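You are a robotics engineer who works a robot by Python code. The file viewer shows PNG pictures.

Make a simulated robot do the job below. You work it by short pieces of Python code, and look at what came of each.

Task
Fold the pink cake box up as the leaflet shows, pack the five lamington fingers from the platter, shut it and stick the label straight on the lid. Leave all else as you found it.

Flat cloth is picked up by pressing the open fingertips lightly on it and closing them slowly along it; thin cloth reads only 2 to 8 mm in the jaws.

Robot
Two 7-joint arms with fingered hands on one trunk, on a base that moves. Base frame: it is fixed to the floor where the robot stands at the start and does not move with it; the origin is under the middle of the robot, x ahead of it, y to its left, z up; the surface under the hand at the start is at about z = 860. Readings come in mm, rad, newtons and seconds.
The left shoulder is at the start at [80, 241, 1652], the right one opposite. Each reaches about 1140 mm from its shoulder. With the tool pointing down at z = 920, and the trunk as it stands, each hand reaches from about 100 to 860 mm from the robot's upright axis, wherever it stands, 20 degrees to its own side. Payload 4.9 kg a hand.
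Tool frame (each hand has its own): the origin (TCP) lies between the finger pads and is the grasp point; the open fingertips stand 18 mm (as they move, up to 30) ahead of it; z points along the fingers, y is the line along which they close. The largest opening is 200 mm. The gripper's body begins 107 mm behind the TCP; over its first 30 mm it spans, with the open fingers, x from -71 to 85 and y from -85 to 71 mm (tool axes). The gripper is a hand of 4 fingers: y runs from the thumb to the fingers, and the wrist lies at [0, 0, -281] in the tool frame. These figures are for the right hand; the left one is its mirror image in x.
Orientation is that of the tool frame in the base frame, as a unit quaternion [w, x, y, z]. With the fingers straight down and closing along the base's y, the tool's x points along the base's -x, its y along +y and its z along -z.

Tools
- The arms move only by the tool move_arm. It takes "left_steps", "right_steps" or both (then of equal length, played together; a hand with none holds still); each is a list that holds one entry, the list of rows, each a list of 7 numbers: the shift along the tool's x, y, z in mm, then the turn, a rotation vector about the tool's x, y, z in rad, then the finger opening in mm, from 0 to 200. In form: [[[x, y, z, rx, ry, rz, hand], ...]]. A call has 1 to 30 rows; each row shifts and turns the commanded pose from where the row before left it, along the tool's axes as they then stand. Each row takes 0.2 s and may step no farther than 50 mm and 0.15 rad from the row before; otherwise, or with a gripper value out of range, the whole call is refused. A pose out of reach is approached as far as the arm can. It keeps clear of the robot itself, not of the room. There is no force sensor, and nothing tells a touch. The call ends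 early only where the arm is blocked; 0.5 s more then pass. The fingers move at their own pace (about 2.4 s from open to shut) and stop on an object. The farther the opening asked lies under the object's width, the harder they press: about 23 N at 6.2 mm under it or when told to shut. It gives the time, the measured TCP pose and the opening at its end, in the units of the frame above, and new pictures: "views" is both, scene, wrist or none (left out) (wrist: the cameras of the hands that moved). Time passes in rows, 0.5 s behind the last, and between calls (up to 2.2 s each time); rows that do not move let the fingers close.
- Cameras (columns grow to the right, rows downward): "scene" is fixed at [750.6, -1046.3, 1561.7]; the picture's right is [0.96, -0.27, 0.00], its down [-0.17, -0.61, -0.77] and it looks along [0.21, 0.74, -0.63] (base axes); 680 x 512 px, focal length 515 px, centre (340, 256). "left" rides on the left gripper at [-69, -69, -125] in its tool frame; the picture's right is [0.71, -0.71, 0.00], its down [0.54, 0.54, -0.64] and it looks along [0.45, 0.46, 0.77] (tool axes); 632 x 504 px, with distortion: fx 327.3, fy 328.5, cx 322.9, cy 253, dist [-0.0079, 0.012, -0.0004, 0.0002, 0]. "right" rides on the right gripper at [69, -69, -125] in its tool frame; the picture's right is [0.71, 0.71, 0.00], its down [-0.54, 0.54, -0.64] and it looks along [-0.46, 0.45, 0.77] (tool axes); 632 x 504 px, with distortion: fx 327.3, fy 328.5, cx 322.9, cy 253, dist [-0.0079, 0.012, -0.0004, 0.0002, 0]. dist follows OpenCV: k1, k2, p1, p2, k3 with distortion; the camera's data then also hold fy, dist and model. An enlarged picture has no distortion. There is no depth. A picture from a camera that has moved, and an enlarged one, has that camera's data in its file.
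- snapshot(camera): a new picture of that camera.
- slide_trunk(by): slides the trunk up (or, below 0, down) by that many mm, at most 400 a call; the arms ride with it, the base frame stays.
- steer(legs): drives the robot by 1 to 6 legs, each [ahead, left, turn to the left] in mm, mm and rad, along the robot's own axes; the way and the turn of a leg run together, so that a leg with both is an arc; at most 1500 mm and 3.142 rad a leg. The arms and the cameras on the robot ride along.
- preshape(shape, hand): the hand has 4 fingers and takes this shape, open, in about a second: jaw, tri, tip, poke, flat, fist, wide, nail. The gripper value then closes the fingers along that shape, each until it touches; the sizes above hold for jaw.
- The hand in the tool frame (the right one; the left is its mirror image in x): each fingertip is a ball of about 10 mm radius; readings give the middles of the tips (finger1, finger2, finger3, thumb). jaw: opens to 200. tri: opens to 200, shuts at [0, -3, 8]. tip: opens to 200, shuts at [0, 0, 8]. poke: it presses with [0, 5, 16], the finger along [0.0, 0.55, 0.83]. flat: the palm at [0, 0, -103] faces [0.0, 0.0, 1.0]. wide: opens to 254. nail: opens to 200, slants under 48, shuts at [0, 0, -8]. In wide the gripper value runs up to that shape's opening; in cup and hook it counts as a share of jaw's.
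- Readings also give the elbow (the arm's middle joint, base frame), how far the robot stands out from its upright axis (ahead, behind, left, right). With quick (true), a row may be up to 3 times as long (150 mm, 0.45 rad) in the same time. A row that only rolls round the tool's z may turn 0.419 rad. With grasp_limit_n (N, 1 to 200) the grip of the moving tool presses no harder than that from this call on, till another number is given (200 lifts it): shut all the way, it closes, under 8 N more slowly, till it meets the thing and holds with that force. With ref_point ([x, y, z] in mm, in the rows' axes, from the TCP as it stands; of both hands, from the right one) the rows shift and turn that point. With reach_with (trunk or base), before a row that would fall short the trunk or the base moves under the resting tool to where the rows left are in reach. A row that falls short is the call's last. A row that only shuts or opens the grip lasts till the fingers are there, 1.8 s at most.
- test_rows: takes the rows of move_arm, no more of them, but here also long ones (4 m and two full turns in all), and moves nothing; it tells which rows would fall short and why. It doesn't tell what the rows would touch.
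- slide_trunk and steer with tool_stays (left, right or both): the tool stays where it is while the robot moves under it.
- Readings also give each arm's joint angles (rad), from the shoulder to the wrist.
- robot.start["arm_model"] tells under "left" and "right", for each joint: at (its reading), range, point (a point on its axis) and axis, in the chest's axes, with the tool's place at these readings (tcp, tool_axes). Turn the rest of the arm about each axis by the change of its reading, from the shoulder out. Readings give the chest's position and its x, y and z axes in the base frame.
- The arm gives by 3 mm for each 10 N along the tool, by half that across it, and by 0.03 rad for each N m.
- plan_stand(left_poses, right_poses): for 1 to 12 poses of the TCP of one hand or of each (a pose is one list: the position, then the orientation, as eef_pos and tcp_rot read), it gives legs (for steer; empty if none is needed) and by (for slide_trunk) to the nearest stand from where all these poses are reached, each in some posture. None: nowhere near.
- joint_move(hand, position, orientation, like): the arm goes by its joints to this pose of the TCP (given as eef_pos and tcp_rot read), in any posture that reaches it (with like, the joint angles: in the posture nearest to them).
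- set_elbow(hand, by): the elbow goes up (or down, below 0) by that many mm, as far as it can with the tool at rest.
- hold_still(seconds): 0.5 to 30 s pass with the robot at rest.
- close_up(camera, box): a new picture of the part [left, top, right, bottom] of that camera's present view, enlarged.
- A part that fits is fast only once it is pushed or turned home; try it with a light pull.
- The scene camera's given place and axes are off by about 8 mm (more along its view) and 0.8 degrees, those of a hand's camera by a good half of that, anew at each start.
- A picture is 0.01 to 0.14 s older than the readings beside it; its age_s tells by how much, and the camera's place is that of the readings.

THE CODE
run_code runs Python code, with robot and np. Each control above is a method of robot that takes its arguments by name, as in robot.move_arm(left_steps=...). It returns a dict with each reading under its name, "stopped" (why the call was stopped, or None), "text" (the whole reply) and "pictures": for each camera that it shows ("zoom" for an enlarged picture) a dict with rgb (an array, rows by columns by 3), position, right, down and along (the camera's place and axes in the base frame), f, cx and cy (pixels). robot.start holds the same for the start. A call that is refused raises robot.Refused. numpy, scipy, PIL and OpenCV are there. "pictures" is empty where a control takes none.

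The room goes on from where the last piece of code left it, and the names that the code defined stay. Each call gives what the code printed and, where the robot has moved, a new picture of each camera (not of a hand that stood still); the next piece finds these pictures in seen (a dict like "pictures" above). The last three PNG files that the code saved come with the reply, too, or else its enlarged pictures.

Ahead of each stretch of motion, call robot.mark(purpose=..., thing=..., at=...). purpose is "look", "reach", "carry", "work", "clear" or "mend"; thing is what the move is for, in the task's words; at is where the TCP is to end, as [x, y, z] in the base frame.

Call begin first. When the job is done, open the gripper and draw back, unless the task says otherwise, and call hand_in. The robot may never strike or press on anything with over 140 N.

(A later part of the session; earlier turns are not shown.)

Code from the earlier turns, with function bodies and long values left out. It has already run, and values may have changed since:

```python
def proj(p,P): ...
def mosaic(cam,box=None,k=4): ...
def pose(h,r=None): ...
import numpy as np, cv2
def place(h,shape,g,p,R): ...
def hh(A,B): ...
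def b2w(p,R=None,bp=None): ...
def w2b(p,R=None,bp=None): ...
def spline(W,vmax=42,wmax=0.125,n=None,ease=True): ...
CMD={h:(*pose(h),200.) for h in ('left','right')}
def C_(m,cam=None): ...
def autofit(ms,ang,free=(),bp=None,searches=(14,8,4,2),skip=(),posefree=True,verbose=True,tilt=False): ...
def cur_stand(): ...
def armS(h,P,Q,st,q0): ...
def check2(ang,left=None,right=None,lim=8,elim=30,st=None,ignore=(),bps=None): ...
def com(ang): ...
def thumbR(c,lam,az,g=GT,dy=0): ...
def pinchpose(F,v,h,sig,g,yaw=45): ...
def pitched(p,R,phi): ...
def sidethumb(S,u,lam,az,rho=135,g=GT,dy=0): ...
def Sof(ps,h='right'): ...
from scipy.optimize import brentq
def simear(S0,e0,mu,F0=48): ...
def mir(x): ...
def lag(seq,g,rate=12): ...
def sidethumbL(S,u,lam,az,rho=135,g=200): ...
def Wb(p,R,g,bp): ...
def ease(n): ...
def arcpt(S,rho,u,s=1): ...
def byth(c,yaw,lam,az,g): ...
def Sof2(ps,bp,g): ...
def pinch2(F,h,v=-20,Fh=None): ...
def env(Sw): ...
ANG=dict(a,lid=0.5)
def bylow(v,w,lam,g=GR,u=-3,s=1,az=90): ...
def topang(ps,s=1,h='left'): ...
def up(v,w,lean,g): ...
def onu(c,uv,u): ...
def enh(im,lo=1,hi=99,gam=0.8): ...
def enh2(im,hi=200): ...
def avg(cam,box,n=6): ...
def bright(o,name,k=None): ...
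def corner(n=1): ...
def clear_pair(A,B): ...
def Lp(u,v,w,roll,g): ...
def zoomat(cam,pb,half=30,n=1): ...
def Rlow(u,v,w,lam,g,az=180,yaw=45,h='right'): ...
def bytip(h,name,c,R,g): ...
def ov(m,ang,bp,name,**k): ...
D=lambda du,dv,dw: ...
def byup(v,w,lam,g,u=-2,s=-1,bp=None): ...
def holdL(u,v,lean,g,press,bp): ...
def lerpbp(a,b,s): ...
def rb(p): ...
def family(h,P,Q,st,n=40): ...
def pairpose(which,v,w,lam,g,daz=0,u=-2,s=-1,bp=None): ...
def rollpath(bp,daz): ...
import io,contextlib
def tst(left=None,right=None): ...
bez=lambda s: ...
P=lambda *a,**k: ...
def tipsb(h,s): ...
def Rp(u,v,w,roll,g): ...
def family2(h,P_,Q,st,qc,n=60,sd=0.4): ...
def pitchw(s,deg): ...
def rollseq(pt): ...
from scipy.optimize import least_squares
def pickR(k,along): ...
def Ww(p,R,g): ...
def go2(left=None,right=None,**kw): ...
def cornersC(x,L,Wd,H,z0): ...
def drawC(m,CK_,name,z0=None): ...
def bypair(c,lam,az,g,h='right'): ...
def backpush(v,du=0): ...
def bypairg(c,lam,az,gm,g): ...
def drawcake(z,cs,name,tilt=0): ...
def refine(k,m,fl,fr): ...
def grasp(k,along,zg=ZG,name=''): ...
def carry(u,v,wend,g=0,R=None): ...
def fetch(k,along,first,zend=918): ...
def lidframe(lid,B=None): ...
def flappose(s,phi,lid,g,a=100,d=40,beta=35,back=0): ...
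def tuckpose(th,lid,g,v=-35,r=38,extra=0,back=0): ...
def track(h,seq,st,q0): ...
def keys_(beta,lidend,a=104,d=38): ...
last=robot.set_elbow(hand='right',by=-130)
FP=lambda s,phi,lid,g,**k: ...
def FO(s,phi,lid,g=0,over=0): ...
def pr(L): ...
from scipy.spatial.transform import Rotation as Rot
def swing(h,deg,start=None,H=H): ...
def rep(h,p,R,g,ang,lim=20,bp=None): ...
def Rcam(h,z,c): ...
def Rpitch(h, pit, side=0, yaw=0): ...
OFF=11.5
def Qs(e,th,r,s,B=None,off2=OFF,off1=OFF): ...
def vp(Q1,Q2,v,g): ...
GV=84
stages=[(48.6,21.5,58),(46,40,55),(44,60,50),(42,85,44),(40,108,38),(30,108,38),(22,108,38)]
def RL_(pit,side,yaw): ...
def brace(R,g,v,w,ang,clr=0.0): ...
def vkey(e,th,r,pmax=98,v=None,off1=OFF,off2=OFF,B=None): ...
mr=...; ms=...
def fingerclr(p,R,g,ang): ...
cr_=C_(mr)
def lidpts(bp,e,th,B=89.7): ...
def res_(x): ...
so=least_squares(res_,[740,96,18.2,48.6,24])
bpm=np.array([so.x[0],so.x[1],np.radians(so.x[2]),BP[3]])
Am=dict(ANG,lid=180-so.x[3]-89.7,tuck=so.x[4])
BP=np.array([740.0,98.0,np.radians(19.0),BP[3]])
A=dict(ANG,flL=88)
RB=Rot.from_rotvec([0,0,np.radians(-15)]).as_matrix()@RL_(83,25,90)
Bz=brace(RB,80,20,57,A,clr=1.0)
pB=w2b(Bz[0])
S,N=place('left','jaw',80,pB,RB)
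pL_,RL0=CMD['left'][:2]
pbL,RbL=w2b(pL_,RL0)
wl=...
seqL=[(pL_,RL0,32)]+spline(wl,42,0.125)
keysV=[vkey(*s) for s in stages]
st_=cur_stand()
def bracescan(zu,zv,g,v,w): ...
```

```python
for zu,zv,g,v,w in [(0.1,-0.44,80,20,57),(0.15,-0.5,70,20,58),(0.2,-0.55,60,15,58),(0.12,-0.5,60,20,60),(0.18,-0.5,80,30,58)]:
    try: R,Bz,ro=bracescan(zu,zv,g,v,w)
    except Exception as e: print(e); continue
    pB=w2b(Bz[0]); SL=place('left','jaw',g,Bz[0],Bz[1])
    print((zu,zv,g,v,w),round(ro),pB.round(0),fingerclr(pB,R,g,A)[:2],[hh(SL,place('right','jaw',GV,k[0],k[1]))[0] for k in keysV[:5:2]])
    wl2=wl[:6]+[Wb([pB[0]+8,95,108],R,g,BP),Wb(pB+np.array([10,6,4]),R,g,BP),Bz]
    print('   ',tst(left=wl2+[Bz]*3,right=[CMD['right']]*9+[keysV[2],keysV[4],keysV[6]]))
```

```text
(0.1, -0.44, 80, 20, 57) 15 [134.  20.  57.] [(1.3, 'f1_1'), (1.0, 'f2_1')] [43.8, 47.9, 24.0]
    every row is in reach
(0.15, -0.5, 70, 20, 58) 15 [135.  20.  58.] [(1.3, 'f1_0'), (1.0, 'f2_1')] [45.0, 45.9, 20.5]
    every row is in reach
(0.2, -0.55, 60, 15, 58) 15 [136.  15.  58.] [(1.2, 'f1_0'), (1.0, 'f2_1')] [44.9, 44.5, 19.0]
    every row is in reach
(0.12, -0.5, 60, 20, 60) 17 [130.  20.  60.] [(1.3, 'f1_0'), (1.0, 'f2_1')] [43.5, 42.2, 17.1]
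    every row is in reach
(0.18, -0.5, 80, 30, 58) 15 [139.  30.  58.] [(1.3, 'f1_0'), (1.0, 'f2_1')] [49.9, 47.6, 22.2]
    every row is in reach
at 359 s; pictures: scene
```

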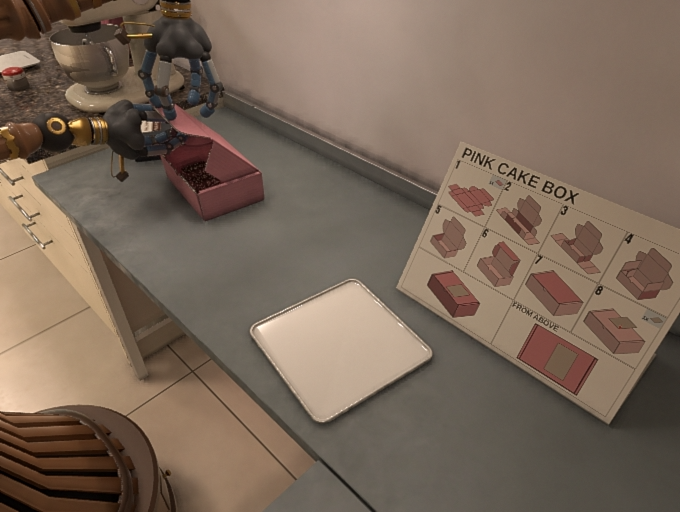

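```python
RB,Bz,ro=bracescan(0.13,-0.48,80,20,57); pB=w2b(Bz[0])
wl2=wl[:6]+[Wb([pB[0]+8,95,108],RB,80,BP),Wb(pB+np.array([10,6,4]),RB,80,BP),Bz]
seqL=[(pL_,RL0,32)]+spline(wl2,42,0.125)
buf=io.StringIO()
with contextlib.redirect_stdout(buf): check2(A,left=seqL,right=[CMD['right']]*len(seqL),lim=14,elim=35)
print('\n'.join(l.replace(' R tuck:2.7/tip4','') for l in buf.getvalue().split('\n') if 'L ' in l or 'hh' in l or 'rows' in l))
t_=tst(left=seqL); print(t_)
```

```text
0 L lid:5.9/tip2 tuck:5.3/f2_1 flL:-6.8/f4_2 oL:13.3/f4_1 sL:13.9/f4_1 | | hh (18.7, 'f2_0', 'tip1')
1 L lid:7.1/tip2 tuck:7.0/f2_1 flL:-3.1/f4_2 | | hh (21.0, 'f2_0', 'tip1')
2 L tuck:12.3/f2_1 flL:2.7/f2_2 |
3 L flL:11.2/tip1 |
24 L B:13.1/f1_1 lid:13.2/f2_1 oL:13.3/f1_0 |
25 L B:1.5/f1_0 lid:1.0/f2_1 eBL:6.9/f1_0 flL:4.4/f1_0 oL:7.9/f1_0 sL:7.0/f1_0 iL:7.0/f1_0 |
rows 26
every row is in reach
at 359 s; pictures: scene
```

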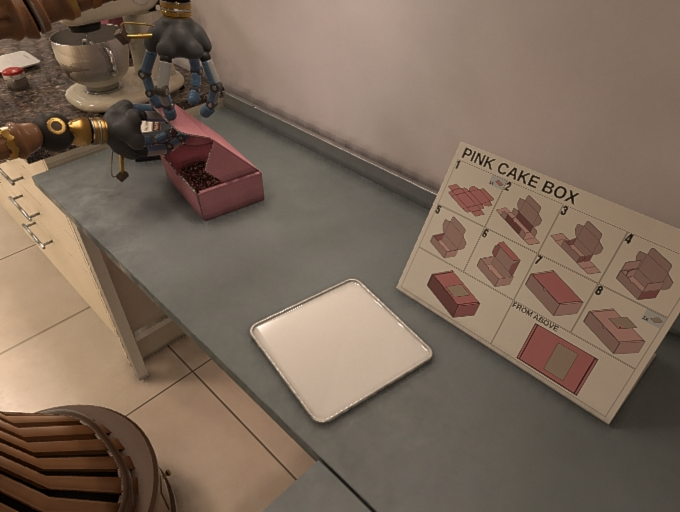

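```python
robot.mark(purpose='reach',thing='back wall of the cake box',at=[float(x) for x in Bz[0]])
go2(left=seqL[:24])
ms=mosaic('scene',[140,90,300,240],4); mr=mosaic('right',None,2); ml=mosaic('left',None,2)
ANG['flL']=88
ov(ms,ANG,BP,'a.png'); ov(mr,ANG,BP,'c.png'); ov(ml,ANG,BP,'b.png')
```

```text
TEXT ["left joints allow a turn about the tool's z of: [0.175, -4.887]"]
left box [145.4  56.3  80.4] err [-3.6 -2.6 -1.1] rot [ 0.16  0.21 -0.13] g 79.4 q [0.03, 0.778, -0.18, 0.651, 0.649, -1.365, -2.793]
   tips [[-48.9, 0.2, 8.0], [-0.2, 48.5, 8.1], [49.3, 0.9, 7.3], [0.2, -49.2, 8.5]]
right box [-31.6   6.6 226.7] err [ 0.8 -1.9 -0.8] rot [-0.3   0.12 -0.23] g 83.9 q [-1.119, 0.92, 1.216, 1.415, -0.848, -1.885, -0.674]
   tips [[51.8, -0.1, 7.7], [0.0, 51.4, 7.7], [-51.1, -0.5, 8.9], [0.2, -51.7, 8.6]]
t 364.6 stopped None base [169.9, -290.6, 0.523] chest [179.3, -285.7, 1582.3]
at 365 s; pictures: scene, left, a.png, c.png, b.png
```

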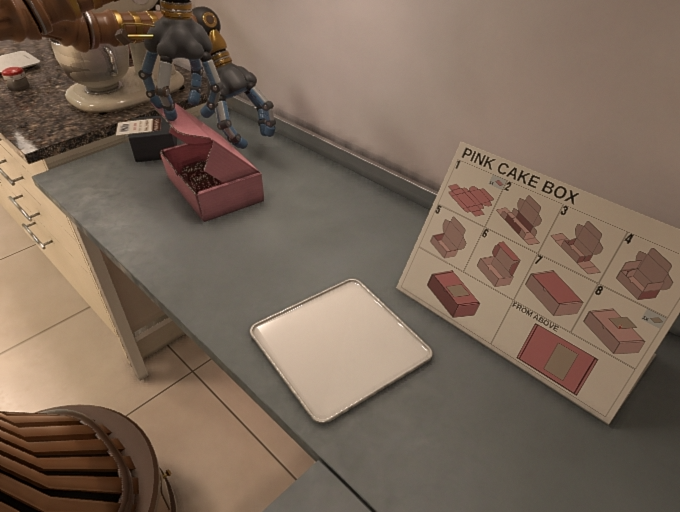

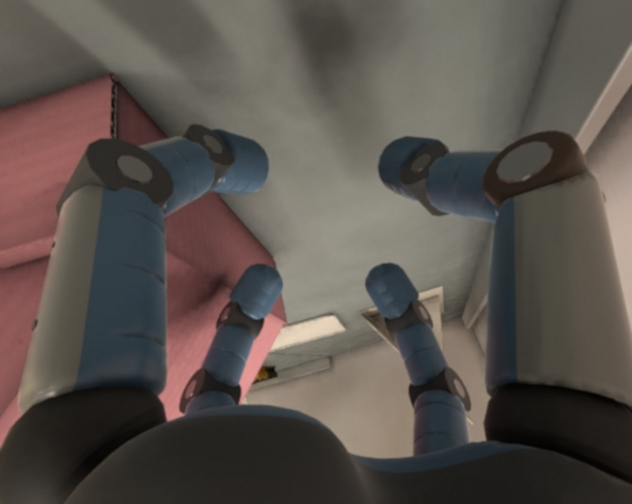

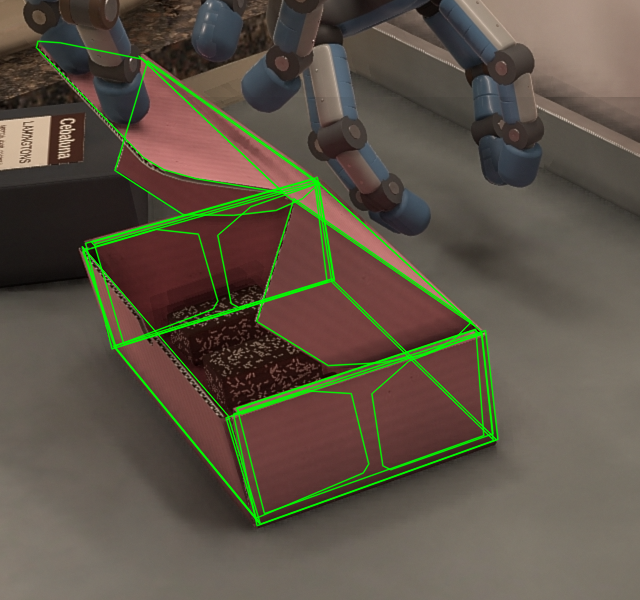

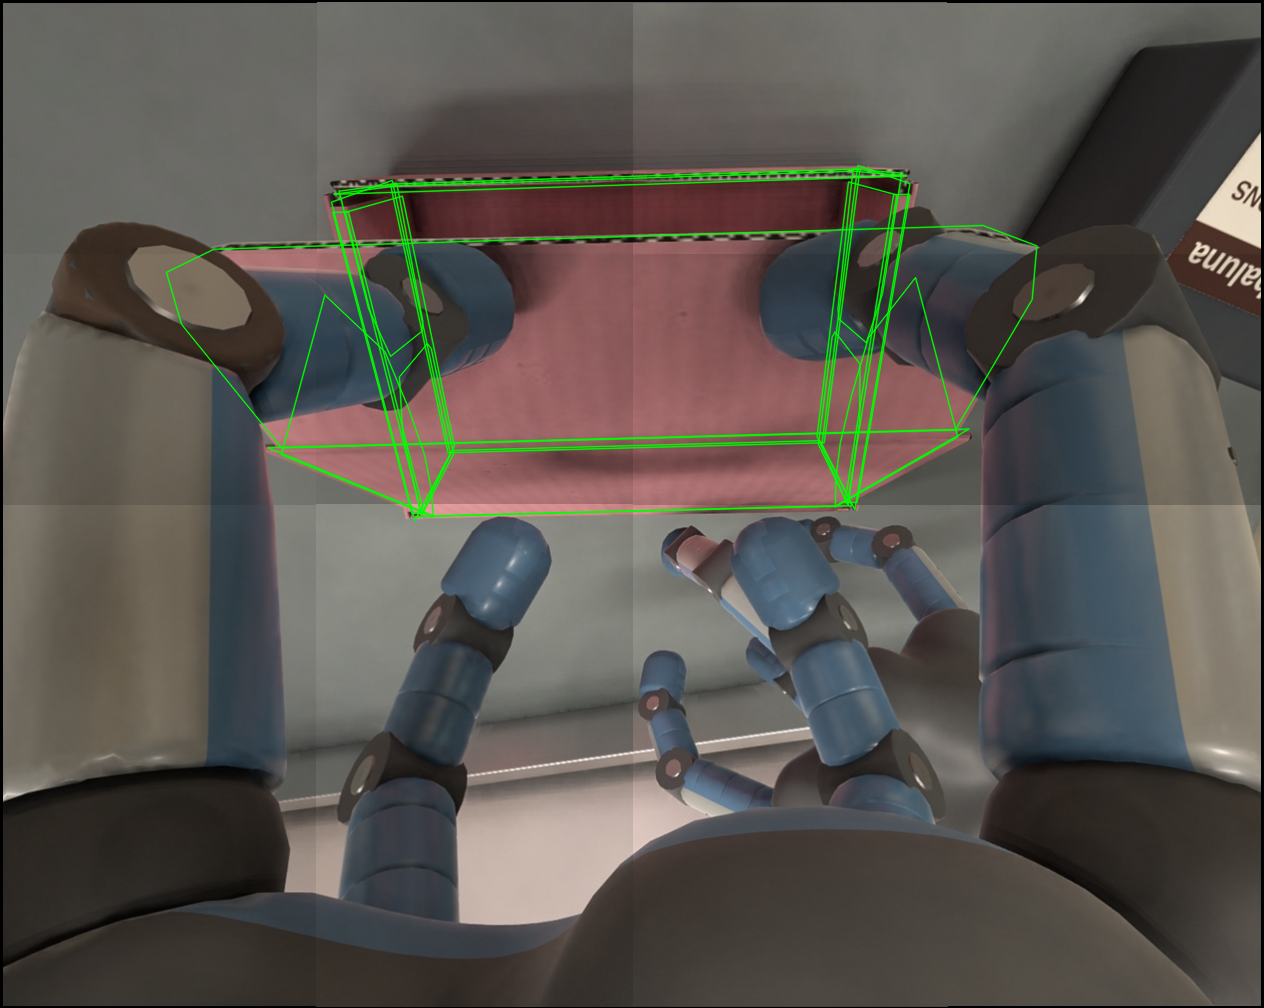

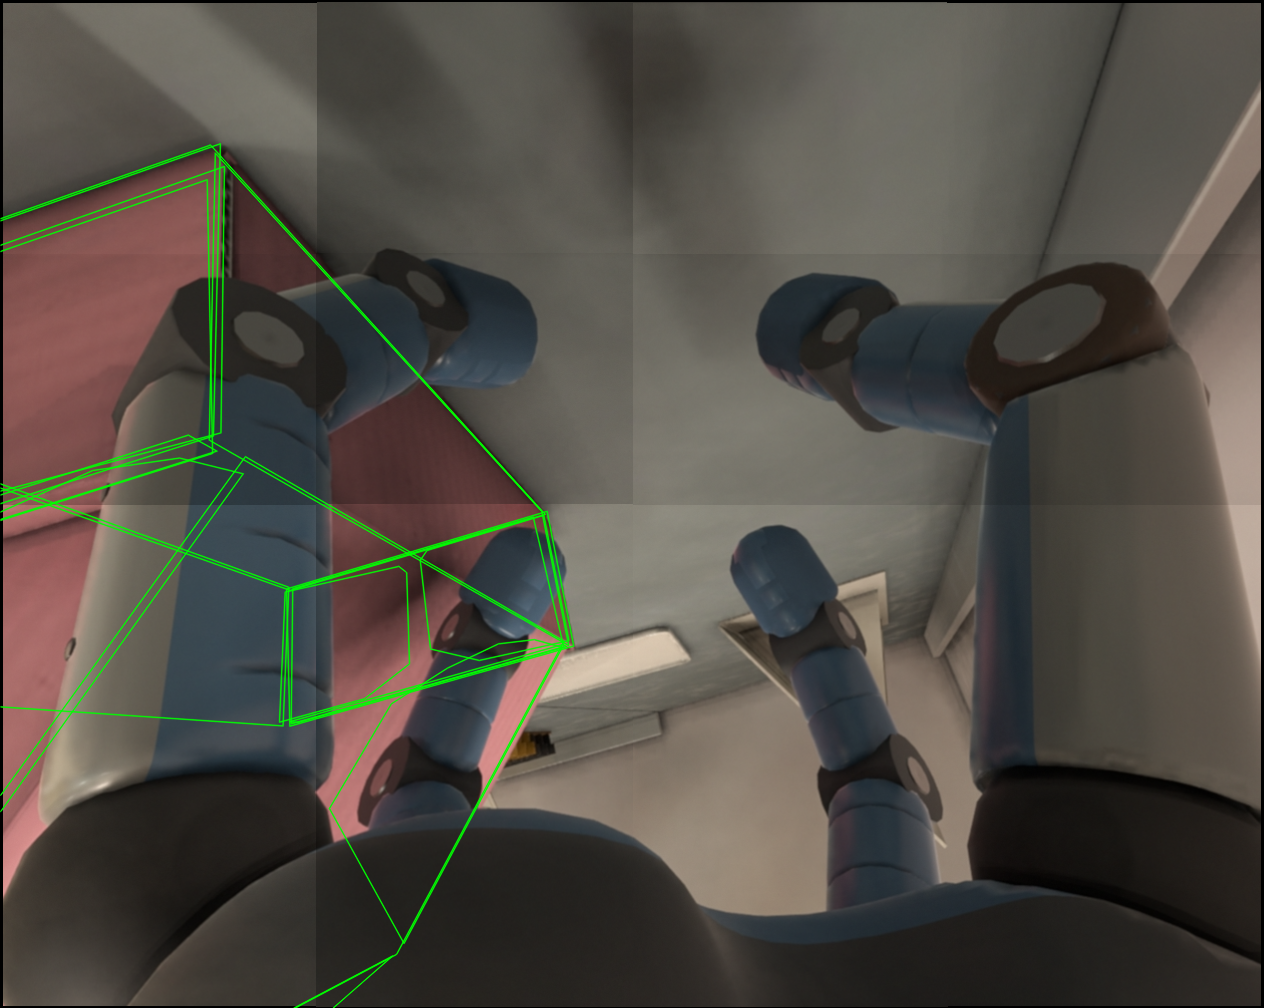

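```python
bp1=np.array([739.5,97.5,np.radians(18.3),BP[3]])
a,b=autofit([ms,mr,ml],ANG,free=('lid','tuck'),bp=bp1,searches=(8,5,3,2))
BP=np.array(b); BP[:2]=(BP[:2]+bp1[:2])/2; print(BP[:2],np.degrees(BP[2]))
ANG.update(lid=a['lid'],tuck=a['tuck']); A=dict(ANG)
Bz=brace(RB,80,20,57,A,clr=2.5); pB=w2b(Bz[0])
# present r of the right front tips
pb,Rb=w2b(*pose('right')); S,N=place('right','jaw',84,pb,Rb); Q2n=np.mean([s[:3] for s,n in zip(S,N) if n in('tip1','tip4')],0)
e_now=180-ANG['B']-ANG['lid']; H,K,Tt=lidpts(BP,e_now,ANG['tuck']); T=(Tt-K)/69.6
print(e_now,'r',(Q2n-K)@T,'off',np.cross(T,Q2n-K)[1],Q2n)
from scipy.interpolate import PchipInterpolator
ST=np.array([(e_now,24,59),(46.5,40,55),(44.5,60,50),(42,85,44),(40,108,39)])
fe=PchipInterpolator(ST[:,1],ST[:,0]); fr=PchipInterpolator(ST[:,1],ST[:,2])
ths=[27,33,41,49,57,65,74,83,92,100,106,108]
VV=8
foldT=[vkey(float(fe(t)),t,float(fr(t))) for t in ths]; pr(foldT)
LL=[Wb(pB+np.array([8,6,4]),RB,80,BP),Bz]
print(tst(left=LL+[Bz]*len(foldT),right=[CMD['right']]*2+foldT))
check2([dict(ANG,lid=180-ANG['B']-float(fe(t)),tuck=t) for t in ths],left=[Bz]*len(ths),right=foldT,lim=1,elim=30)
```

```text
shift [ 0.29 -0.25  0.09] pose [739.79  97.25] 18.39 {'lid': (41.5, 0.3), 'tuck': (25.3, 0.9)} n [109, 25, 22] rms 0.49 camerr [[ 0.   -0.    0.  ]
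 [-0.08 -0.84 -1.07]
 [-0.99  3.    0.74]]
[739.65  97.37] 18.394592480555435
48.75289117624205 r 57.174281487617485 off 15.115362737825091 [-68.63   7.27 224.07]
[-35.7   8.  221.3] z [-0.14  0.   -0.99] y [ 0.7   0.71 -0.1 ] 84
[-39.4   8.  213.1] z [-0.14  0.   -0.99] y [ 0.7   0.71 -0.1 ] 84
[-42.7   8.  202.6] z [-0.14  0.   -0.99] y [ 0.7   0.71 -0.1 ] 84
[-44.2   8.  192.8] z [-0.14  0.   -0.99] y [ 0.7   0.71 -0.1 ] 84
[-44.5   8.  186.1] z [-0.07 -0.   -1.  ] y [ 0.71  0.71 -0.05] 84
[-44.1   8.  179.9] z [-0.  0. -1.] y [ 0.71  0.71 -0.  ] 84
[-42.5   8.  173. ] z [ 0.06  0.   -1.  ] y [0.71 0.71 0.04] 84
[-39.7   8.  166.4] z [ 0.09 -0.   -1.  ] y [0.7  0.71 0.07] 84
[-36.    8.  160.2] z [ 0.11  0.   -0.99] y [0.7  0.71 0.08] 84
[-32.    8.  155.1] z [ 0.11  0.   -0.99] y [0.7  0.71 0.07] 84
[-28.7   8.  151.6] z [ 0.1  0.  -1. ] y [0.7  0.71 0.07] 84
[-27.6   8.  150.5] z [ 0.09 -0.   -1.  ] y [0.7  0.71 0.06] 84
every row is in reach
0 R tuck:0.7/tip1
1 R tuck:0.7/tip1
2 R tuck:0.7/tip1
3 R tuck:0.7/tip1
4 R lid:0.5/tip3 tuck:0.7/tip1
5 R lid:0.5/tip2 tuck:0.7/tip1
6 R lid:0.5/tip2 tuck:0.6/tip1
7 R lid:0.5/tip3 tuck:0.5/tip1
8 R lid:0.5/tip2 tuck:0.4/tip1
9 R lid:0.5/tip2 tuck:0.4/tip1
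10 R lid:0.5/tip2 tuck:0.3/tip1
11 R lid:0.5/tip3 tuck:0.3/tip1
rows 12
at 365 s; pictures: scene
```

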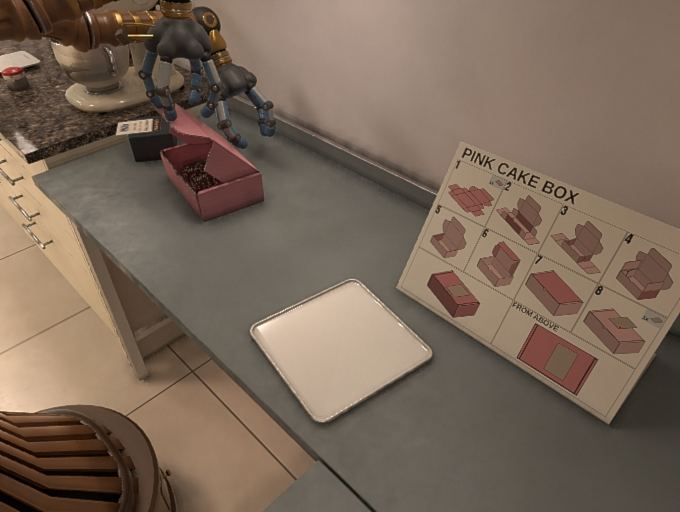

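```python
robot.mark(purpose='work',thing='tuck flap of the cake box lid',at=[float(x) for x in foldT[-1][0]])
go2(left=LL+[Bz]*6,right=[CMD['right']]*2+foldT[:6])
ms=mosaic('scene',[140,90,300,240],4); mr=mosaic('right',None,2)
A=dict(ANG,lid=180-89.7-44,tuck=65)
ov(ms,A,BP,'a.png'); ov(mr,A,BP,'c.png')
```

```text
TEXT ["left joints allow a turn about the tool's z of: [0.175, -3.491]", "right joints allow a turn about the tool's z of: [0.698, -2.793]"]
left box [135.6  20.7  56.5] err [-2.5 -0.1 -0.5] rot [-0.12  0.22  0.01] g 80.0 q [-0.016, 0.742, -0.182, 0.656, 0.651, -1.321, -2.772]
   tips [[-48.9, 0.2, 8.0], [-0.1, 50.1, 8.6], [49.3, 0.9, 7.3], [0.3, -49.8, 7.7]]
right box [-44.8   7.8 181.4] err [-0.6 -0.5  1.5] rot [ 0.02  0.01 -0.22] g 83.9 q [-1.244, 0.817, 1.26, 1.504, -0.78, -1.749, -0.642]
   tips [[51.8, -0.1, 7.7], [0.0, 51.4, 7.7], [-51.1, -0.5, 8.9], [0.2, -51.7, 8.6]]
t 366.7 stopped None base [169.9, -290.6, 0.523] chest [176.8, -284.3, 1581.3]
at 367 s; pictures: scene, right, left, a.png, c.png
```

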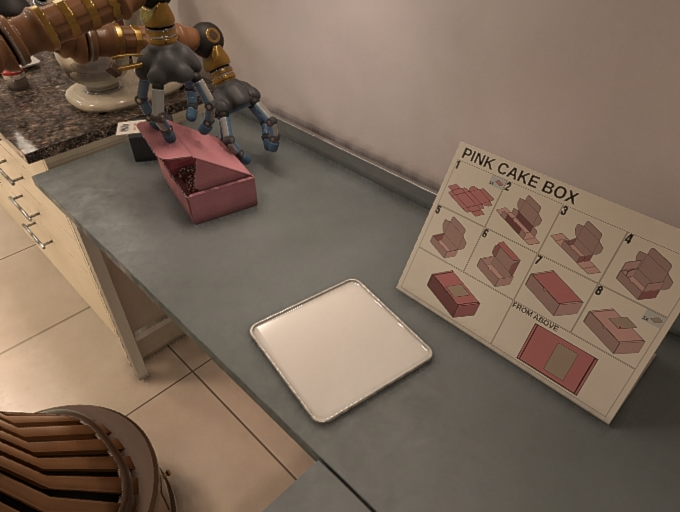

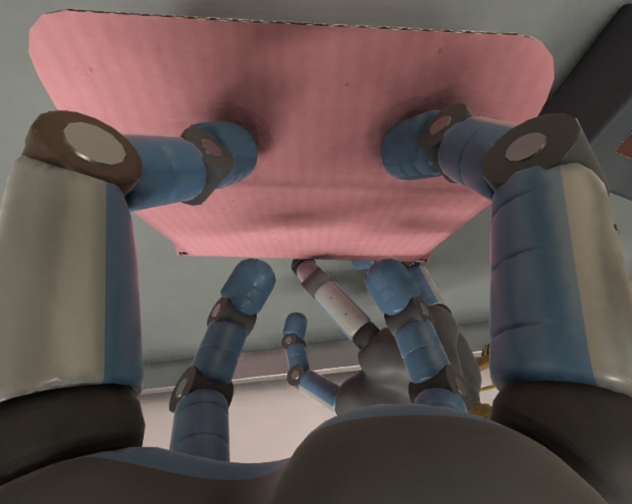

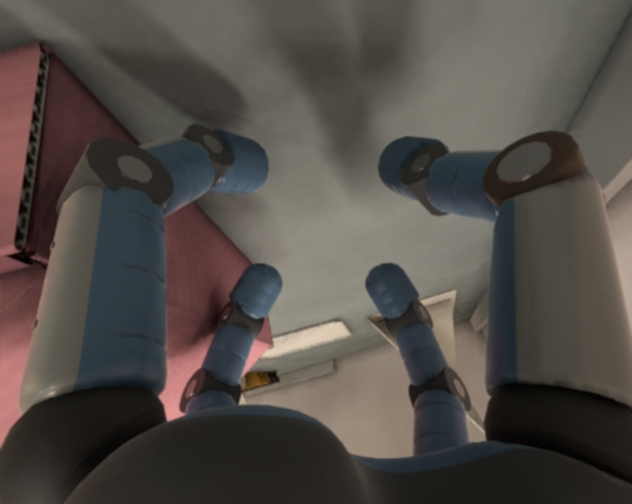

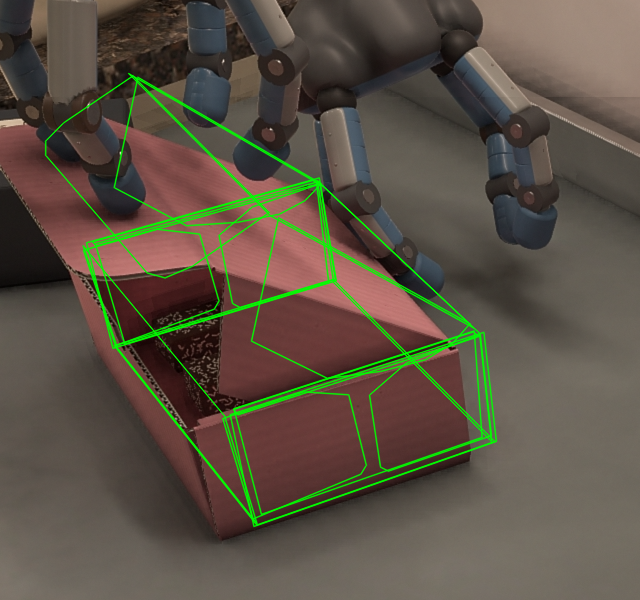

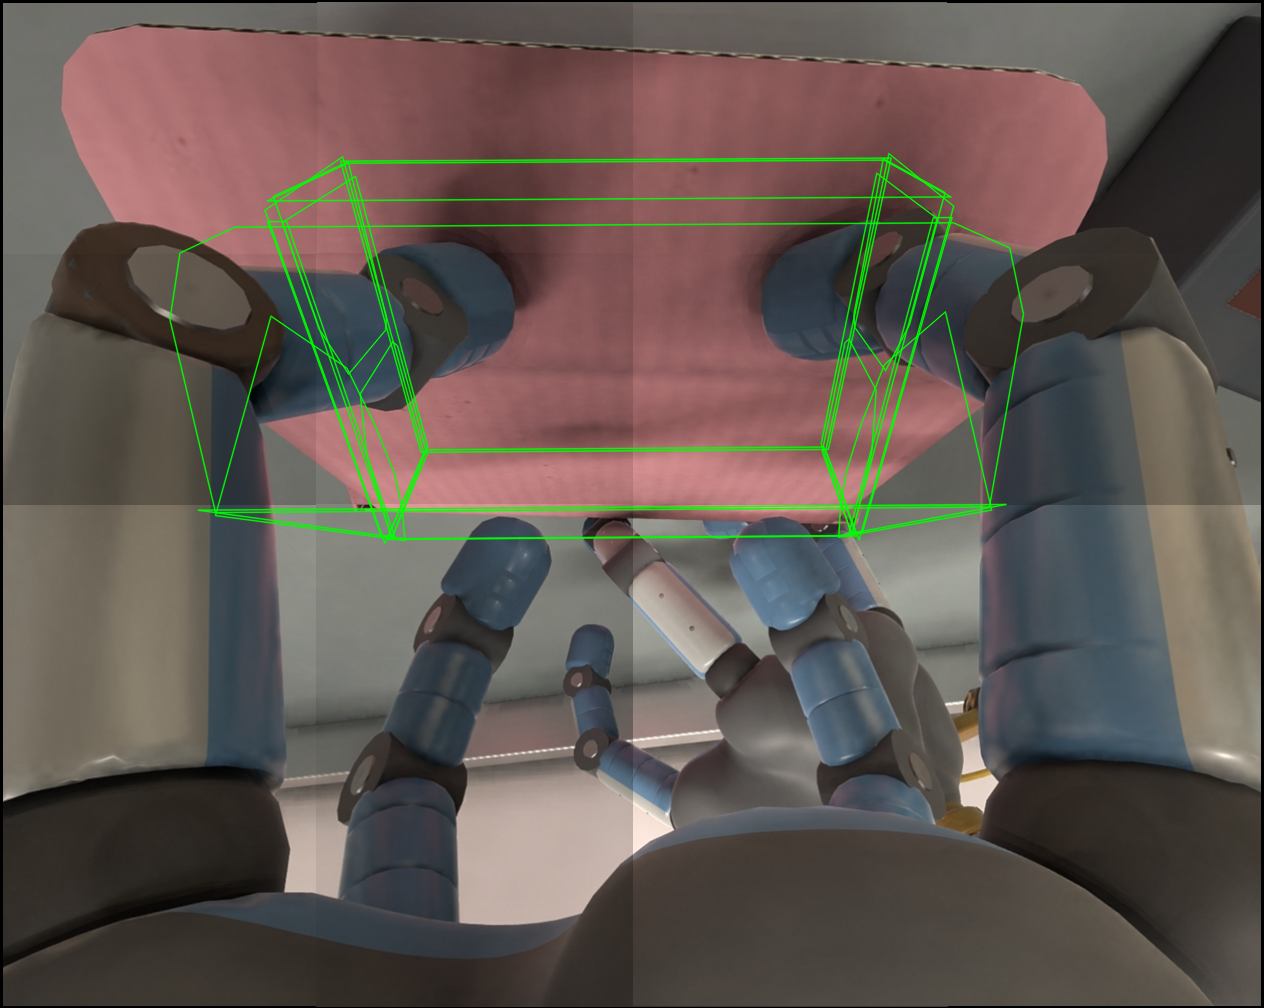

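```python
ml=mosaic('left',None,2)
cr_=C_(mr); cs_=C_(ms); cl_=C_(ml)
def res_(x):
    bp=np.array([x[0],x[1],np.radians(x[2]),BP[3]]); H,K,Tt=lidpts(bp,x[3],x[4]); V=np.array([0,1.,0]); r=[]
    P=lambda p,c=cr_:np.array(proj(c,b2w(np.array(p,float),None,bp))).ravel()[:2]
    r+=list(P([77.5,-118.8,77])-[352,509])+list(P([77.5,118.8,77])-[858,526])
    a0,a1=P(Tt-60*V),P(Tt+60*V); n=np.array([-(a1-a0)[1],(a1-a0)[0]]); n/=np.linalg.norm(n)
    r+=[(np.array(q)-a0)@n for q in [(150,26),(1020,70)]]
    r+=list(P([-77,-118.5,-1],cs_)-[221,540])+list(P([77,-118.5,-1],cs_)-[470,460])+list(P([77.5,-118.8,77],cs_)-[458,350])+list(P(K-107*V,cs_)-[228,268])
    return np.array(r)
so=least_squares(res_,[728,96,16,34,25]); print(so.x.round(2),so.fun.round(1))
bpm=np.array([so.x[0],so.x[1],np.radians(so.x[2]),BP[3]]); Am=dict(ANG,lid=180-so.x[3]-89.7,tuck=so.x[4])
a,b=autofit([ms,mr,ml],Am,free=('lid','tuck'),bp=bpm,searches=(8,5,3,2))
ov(mr,a,b,'c.png'); ov(ms,a,b,'a.png'); ov(ml,a,b,'b.png')
for h in ['left','right']: print(h,rep(h,*pose(h),82,a,25,bp=b))
```

```text
[726.11  88.31  15.95  35.29  31.12] [ -1.    5.4  -4.7   0.8  -1.8   1.8   1.4   0.6   1.5  -0.1   0.5  -3.1 -11.6  -5.4]
shift [-0.11  0.45 -0.22] pose [726.    88.76] 15.73 {'lid': (54.8, 0.4), 'tuck': (31.7, 1.7)} n [74, 38, 16] rms 0.38 camerr [[-0.   -0.   -0.  ]
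 [-1.42  0.01  0.35]
 [-0.77  0.02 -0.42]]
left {'B': (11.4, 'f1_0'), 'lid': (11.7, 'f1_0'), 'eBL': (11.9, 'f1_0'), 'flL': (14.1, 'f1_0'), 'oL': (11.3, 'f1_0'), 'sL': (14.3, 'f1_0'), 'iL': (14.3, 'f1_0'), 'table': (16.9, 'tip1')}
right {'lid': (11.0, 'tip4'), 'tuck': (-0.5, 'tip1')}
at 367 s; pictures: c.png, a.png, b.png
```

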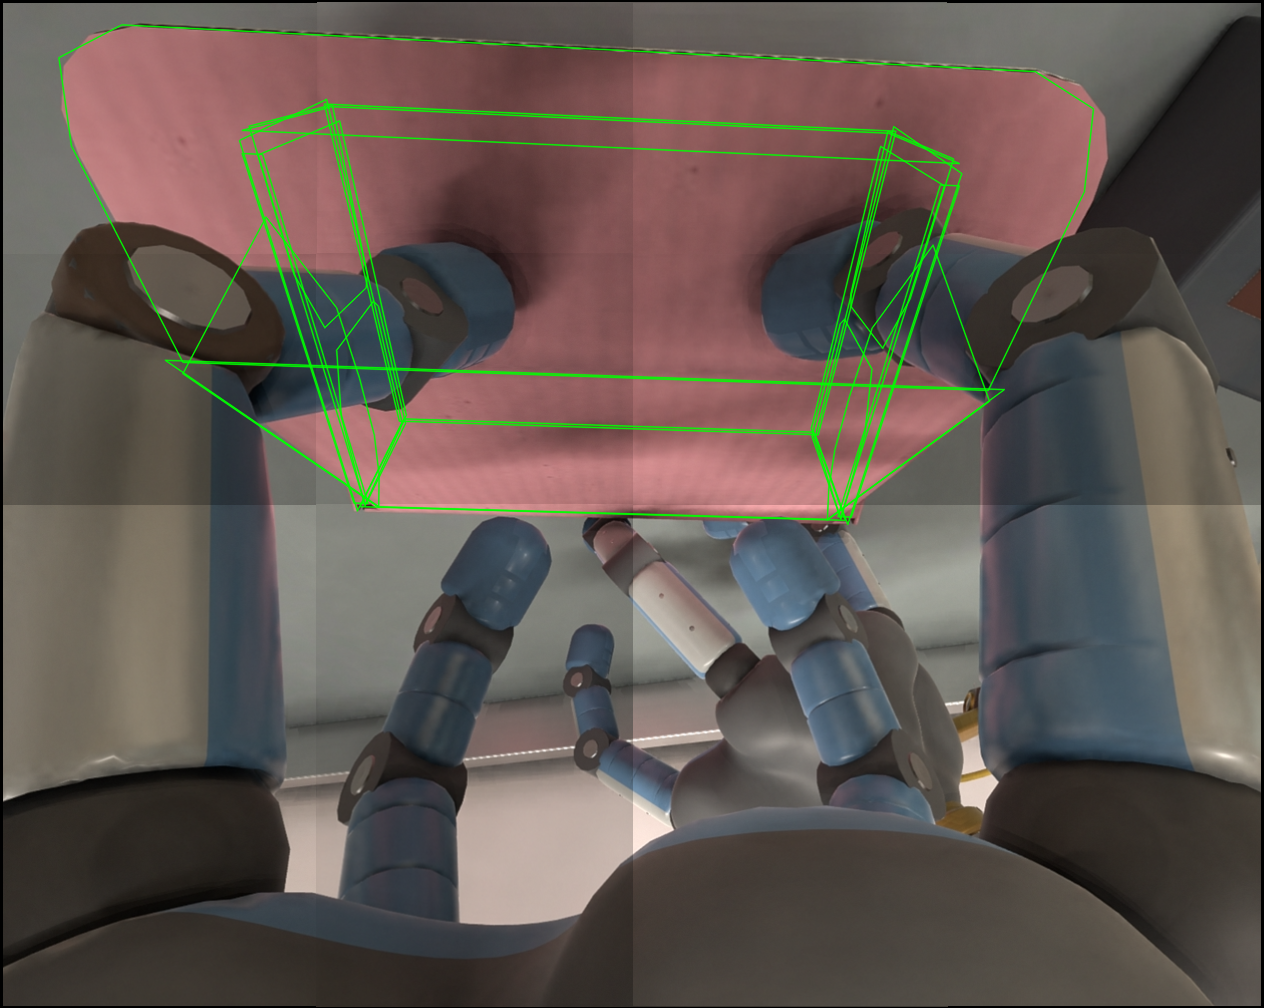

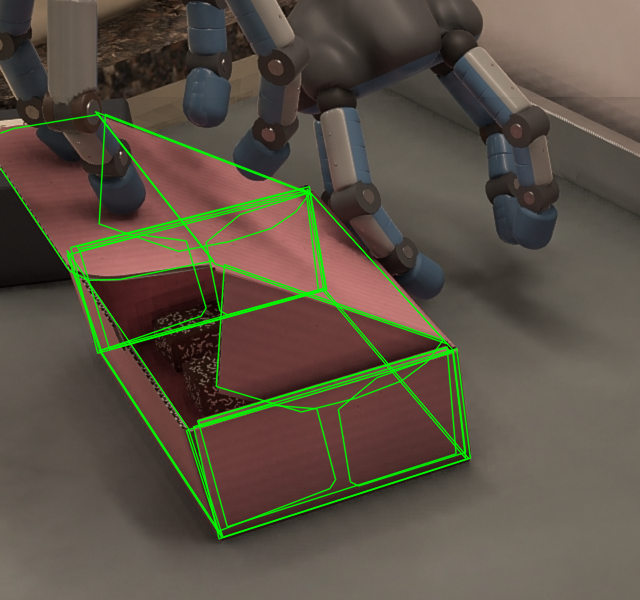

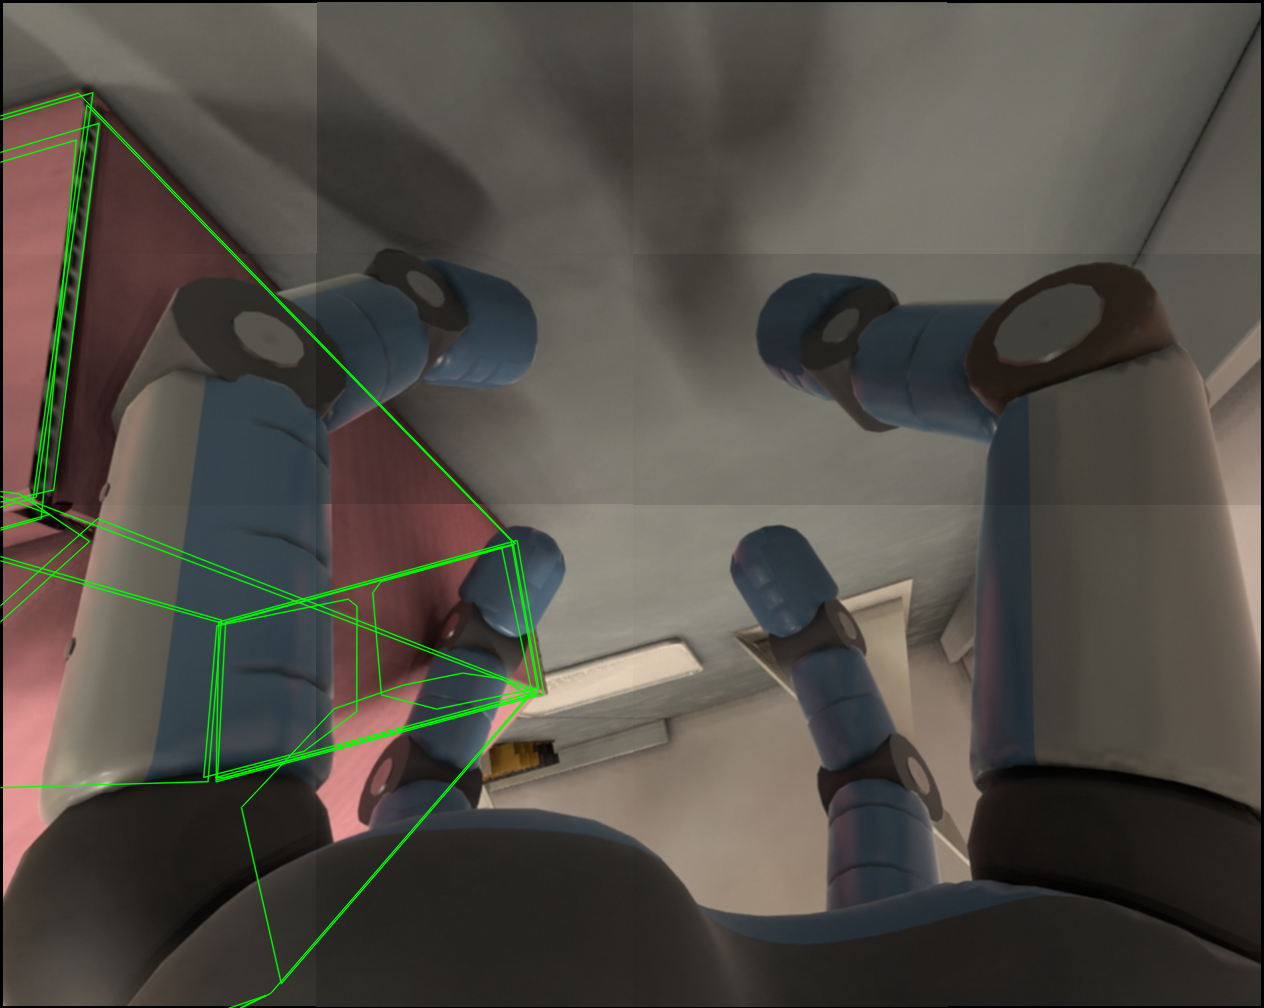

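```python
BP=np.array(b); ANG.update(lid=a['lid'],tuck=a['tuck'])
def s_of(g): return (g/2+10)*2**.5
def vk(Q2,e,g,pmax=98,off1=OFF+3,v=None):
    s=s_of(g); H,A_,N_,_=lidframe(180-e-ANG['B'],ANG['B']); Q2=np.array([Q2[0],0,Q2[-1]],float)
    a2=(Q2-H)@A_; d2=(Q2-H)@N_; a1=a2-np.sqrt(s*s-(d2+off1)**2); Q1=H+a1*A_-off1*N_
    c=(Q2-Q1)/s; pit=90+np.degrees(np.arcsin(c[2]))
    if pit>pmax:
        t=np.radians(pmax-90); Q1=Q2-s*np.array([-np.cos(t),0,np.sin(t)])
    return vp(Q1,Q2,VV if v is None else v,g)
def q2now():
    pb,Rb=w2b(*pose('right')); t=np.array(last['right_fingertips'],float)
    S,N=place('right','jaw',last['right_grip_width'],pb,Rb); return np.mean([s[:3] for s,n in zip(S,N) if n in('tip1','tip4')],0)
print(q2now(), lidpts(BP,35.5,31.7)[1:], lidpts(BP,37,23)[1:])
VV=10
s1=[vk((-68,181),36,92,pmax=91),vk((-76,188),37,105,pmax=93),vk((-88,193),37,120,pmax=95),vk((-100,196),37,135,pmax=96),vk((-107,197),37,140,pmax=96),vk((-108,197),37,140,pmax=96)]
pr([CMD['right']]+s1)
A=dict(ANG,lid=180-89.7-37,tuck=23)
RB,Bz,ro=bracescan(0.13,-0.48,80,22,57); Bz=brace(RB,80,22,57,A,clr=6); print(w2b(Bz[0]),w2b(CMD['left'][0]))
l1=spline([CMD['left'],Bz],n=6)
print(tst(left=l1,right=s1)); check2(A,left=l1,right=s1,lim=8,elim=30)
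```

```text
[-66.36   8.68 173.6 ] (array([-45.4 ,   0.  , 161.78]), array([-114.85,    0.  ,  166.39])) (array([-43.08,   0.  , 164.94]), array([-110.61,    0.  ,  181.78]))
[-28.9  10.5 179.9] z [-0. -0. -1.] y [ 0.67  0.74 -0.  ] 84
[-28.3  10.  188.3] z [-0.02  0.   -1.  ] y [ 0.71  0.71 -0.01] 92
[-31.4  10.  193.7] z [-0.05  0.   -1.  ] y [ 0.71  0.71 -0.04] 105
[-38.   10.  196.7] z [-0.09  0.   -1.  ] y [ 0.7   0.71 -0.06] 120
[-44.7  10.  198.2] z [-0.1  -0.   -0.99] y [ 0.7   0.71 -0.07] 135
[-49.9  10.  199. ] z [-0.1  -0.   -0.99] y [ 0.7   0.71 -0.07] 140
[-50.9  10.  199. ] z [-0.1  -0.   -0.99] y [ 0.7   0.71 -0.07] 140
[142.6  22.   57. ] [152.36  30.99  57.  ]
every row is in reach
0 R tuck:-1.3/tip1
1 R tuck:3.6/tip1
2 R tuck:5.5/tip1
3 R tuck:5.5/tip1
4 L B:6.8/f2_1 lid:6.8/f2_1 | R tuck:4.8/tip4 | hh (24.5, 'arm', 'palm')
5 L B:6.0/f2_1 lid:6.0/f2_1 | R tuck:4.6/tip4 | hh (23.9, 'arm', 'palm')
rows 6
at 367 s; pictures: scene
```

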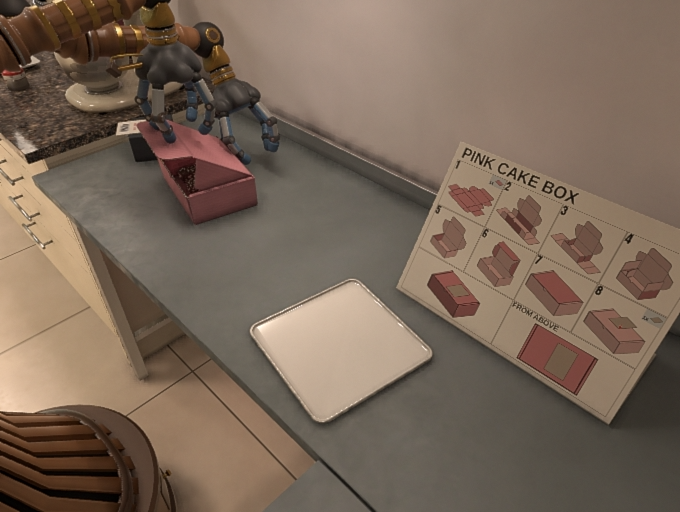

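```python
robot.mark(purpose='mend',thing='tuck flap of the cake box lid',at=[float(x) for x in s1[-1][0]])
go2(left=l1,right=s1)
def fitall(A,bp,free=('lid','tuck'),searches=(10,6,3,2),left=True,box=[130,90,300,250]):
    global ms,mr,ml
    ms=mosaic('scene',box,4); mr=mosaic('right',None,2); ml=mosaic('left',None,2)
    a,b=autofit([ms,mr]+([ml] if left else []),A,free=free,bp=bp,searches=searches)
    ov(ms,a,b,'a.png'); ov(mr,a,b,'c.png')
    return a,b
a,b=fitall(A,BP)
for h in ['left','right']: print(h,rep(h,*pose(h),last[h+'_grip_width'],a,15,bp=b))
```

```text
TEXT ["left joints allow a turn about the tool's z of: [0.175, -2.618]", "right joints allow a turn about the tool's z of: [0.524, -2.618]"]
left box [142.1  21.6  57.1] err [-0.4 -0.5  0.1] rot [-0.26  0.25  0.2 ] g 80.1 q [-0.019, 0.73, -0.192, 0.677, 0.66, -1.342, -2.822]
   tips [[-48.9, 0.2, 8.0], [1.0, 49.2, 7.5], [49.3, 0.9, 7.3], [0.3, -49.8, 7.7]]
right box [-53.6  10.6 200.9] err [-2.8 -0.2  1.9] rot [-0.15  0.14  0.04] g 124.6 q [-1.239, 0.86, 1.283, 1.51, -0.813, -1.848, -0.628]
   tips [[78.1, -0.9, 8.6], [-0.1, 67.7, 8.1], [-66.9, -0.2, 7.2], [0.8, -71.8, 8.3]]
t 369.2 stopped None base [169.9, -290.6, 0.523] chest [176.5, -284.7, 1583.8]
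shift [ -9.46 -11.51  -1.63] pose [716.54  77.25] 14.1 {'lid': (48.7, 0.4), 'tuck': (28.1, 1.7)} n [77, 24, 5] rms 0.46 camerr [[ 0.   -0.    0.  ]
 [-0.47 -1.15 -0.24]
 [-0.98  0.19 -0.19]]
left {}
right {'tuck': (-1.2, 'tip1')}
at 369 s; pictures: scene, right, left, a.png, c.png
```

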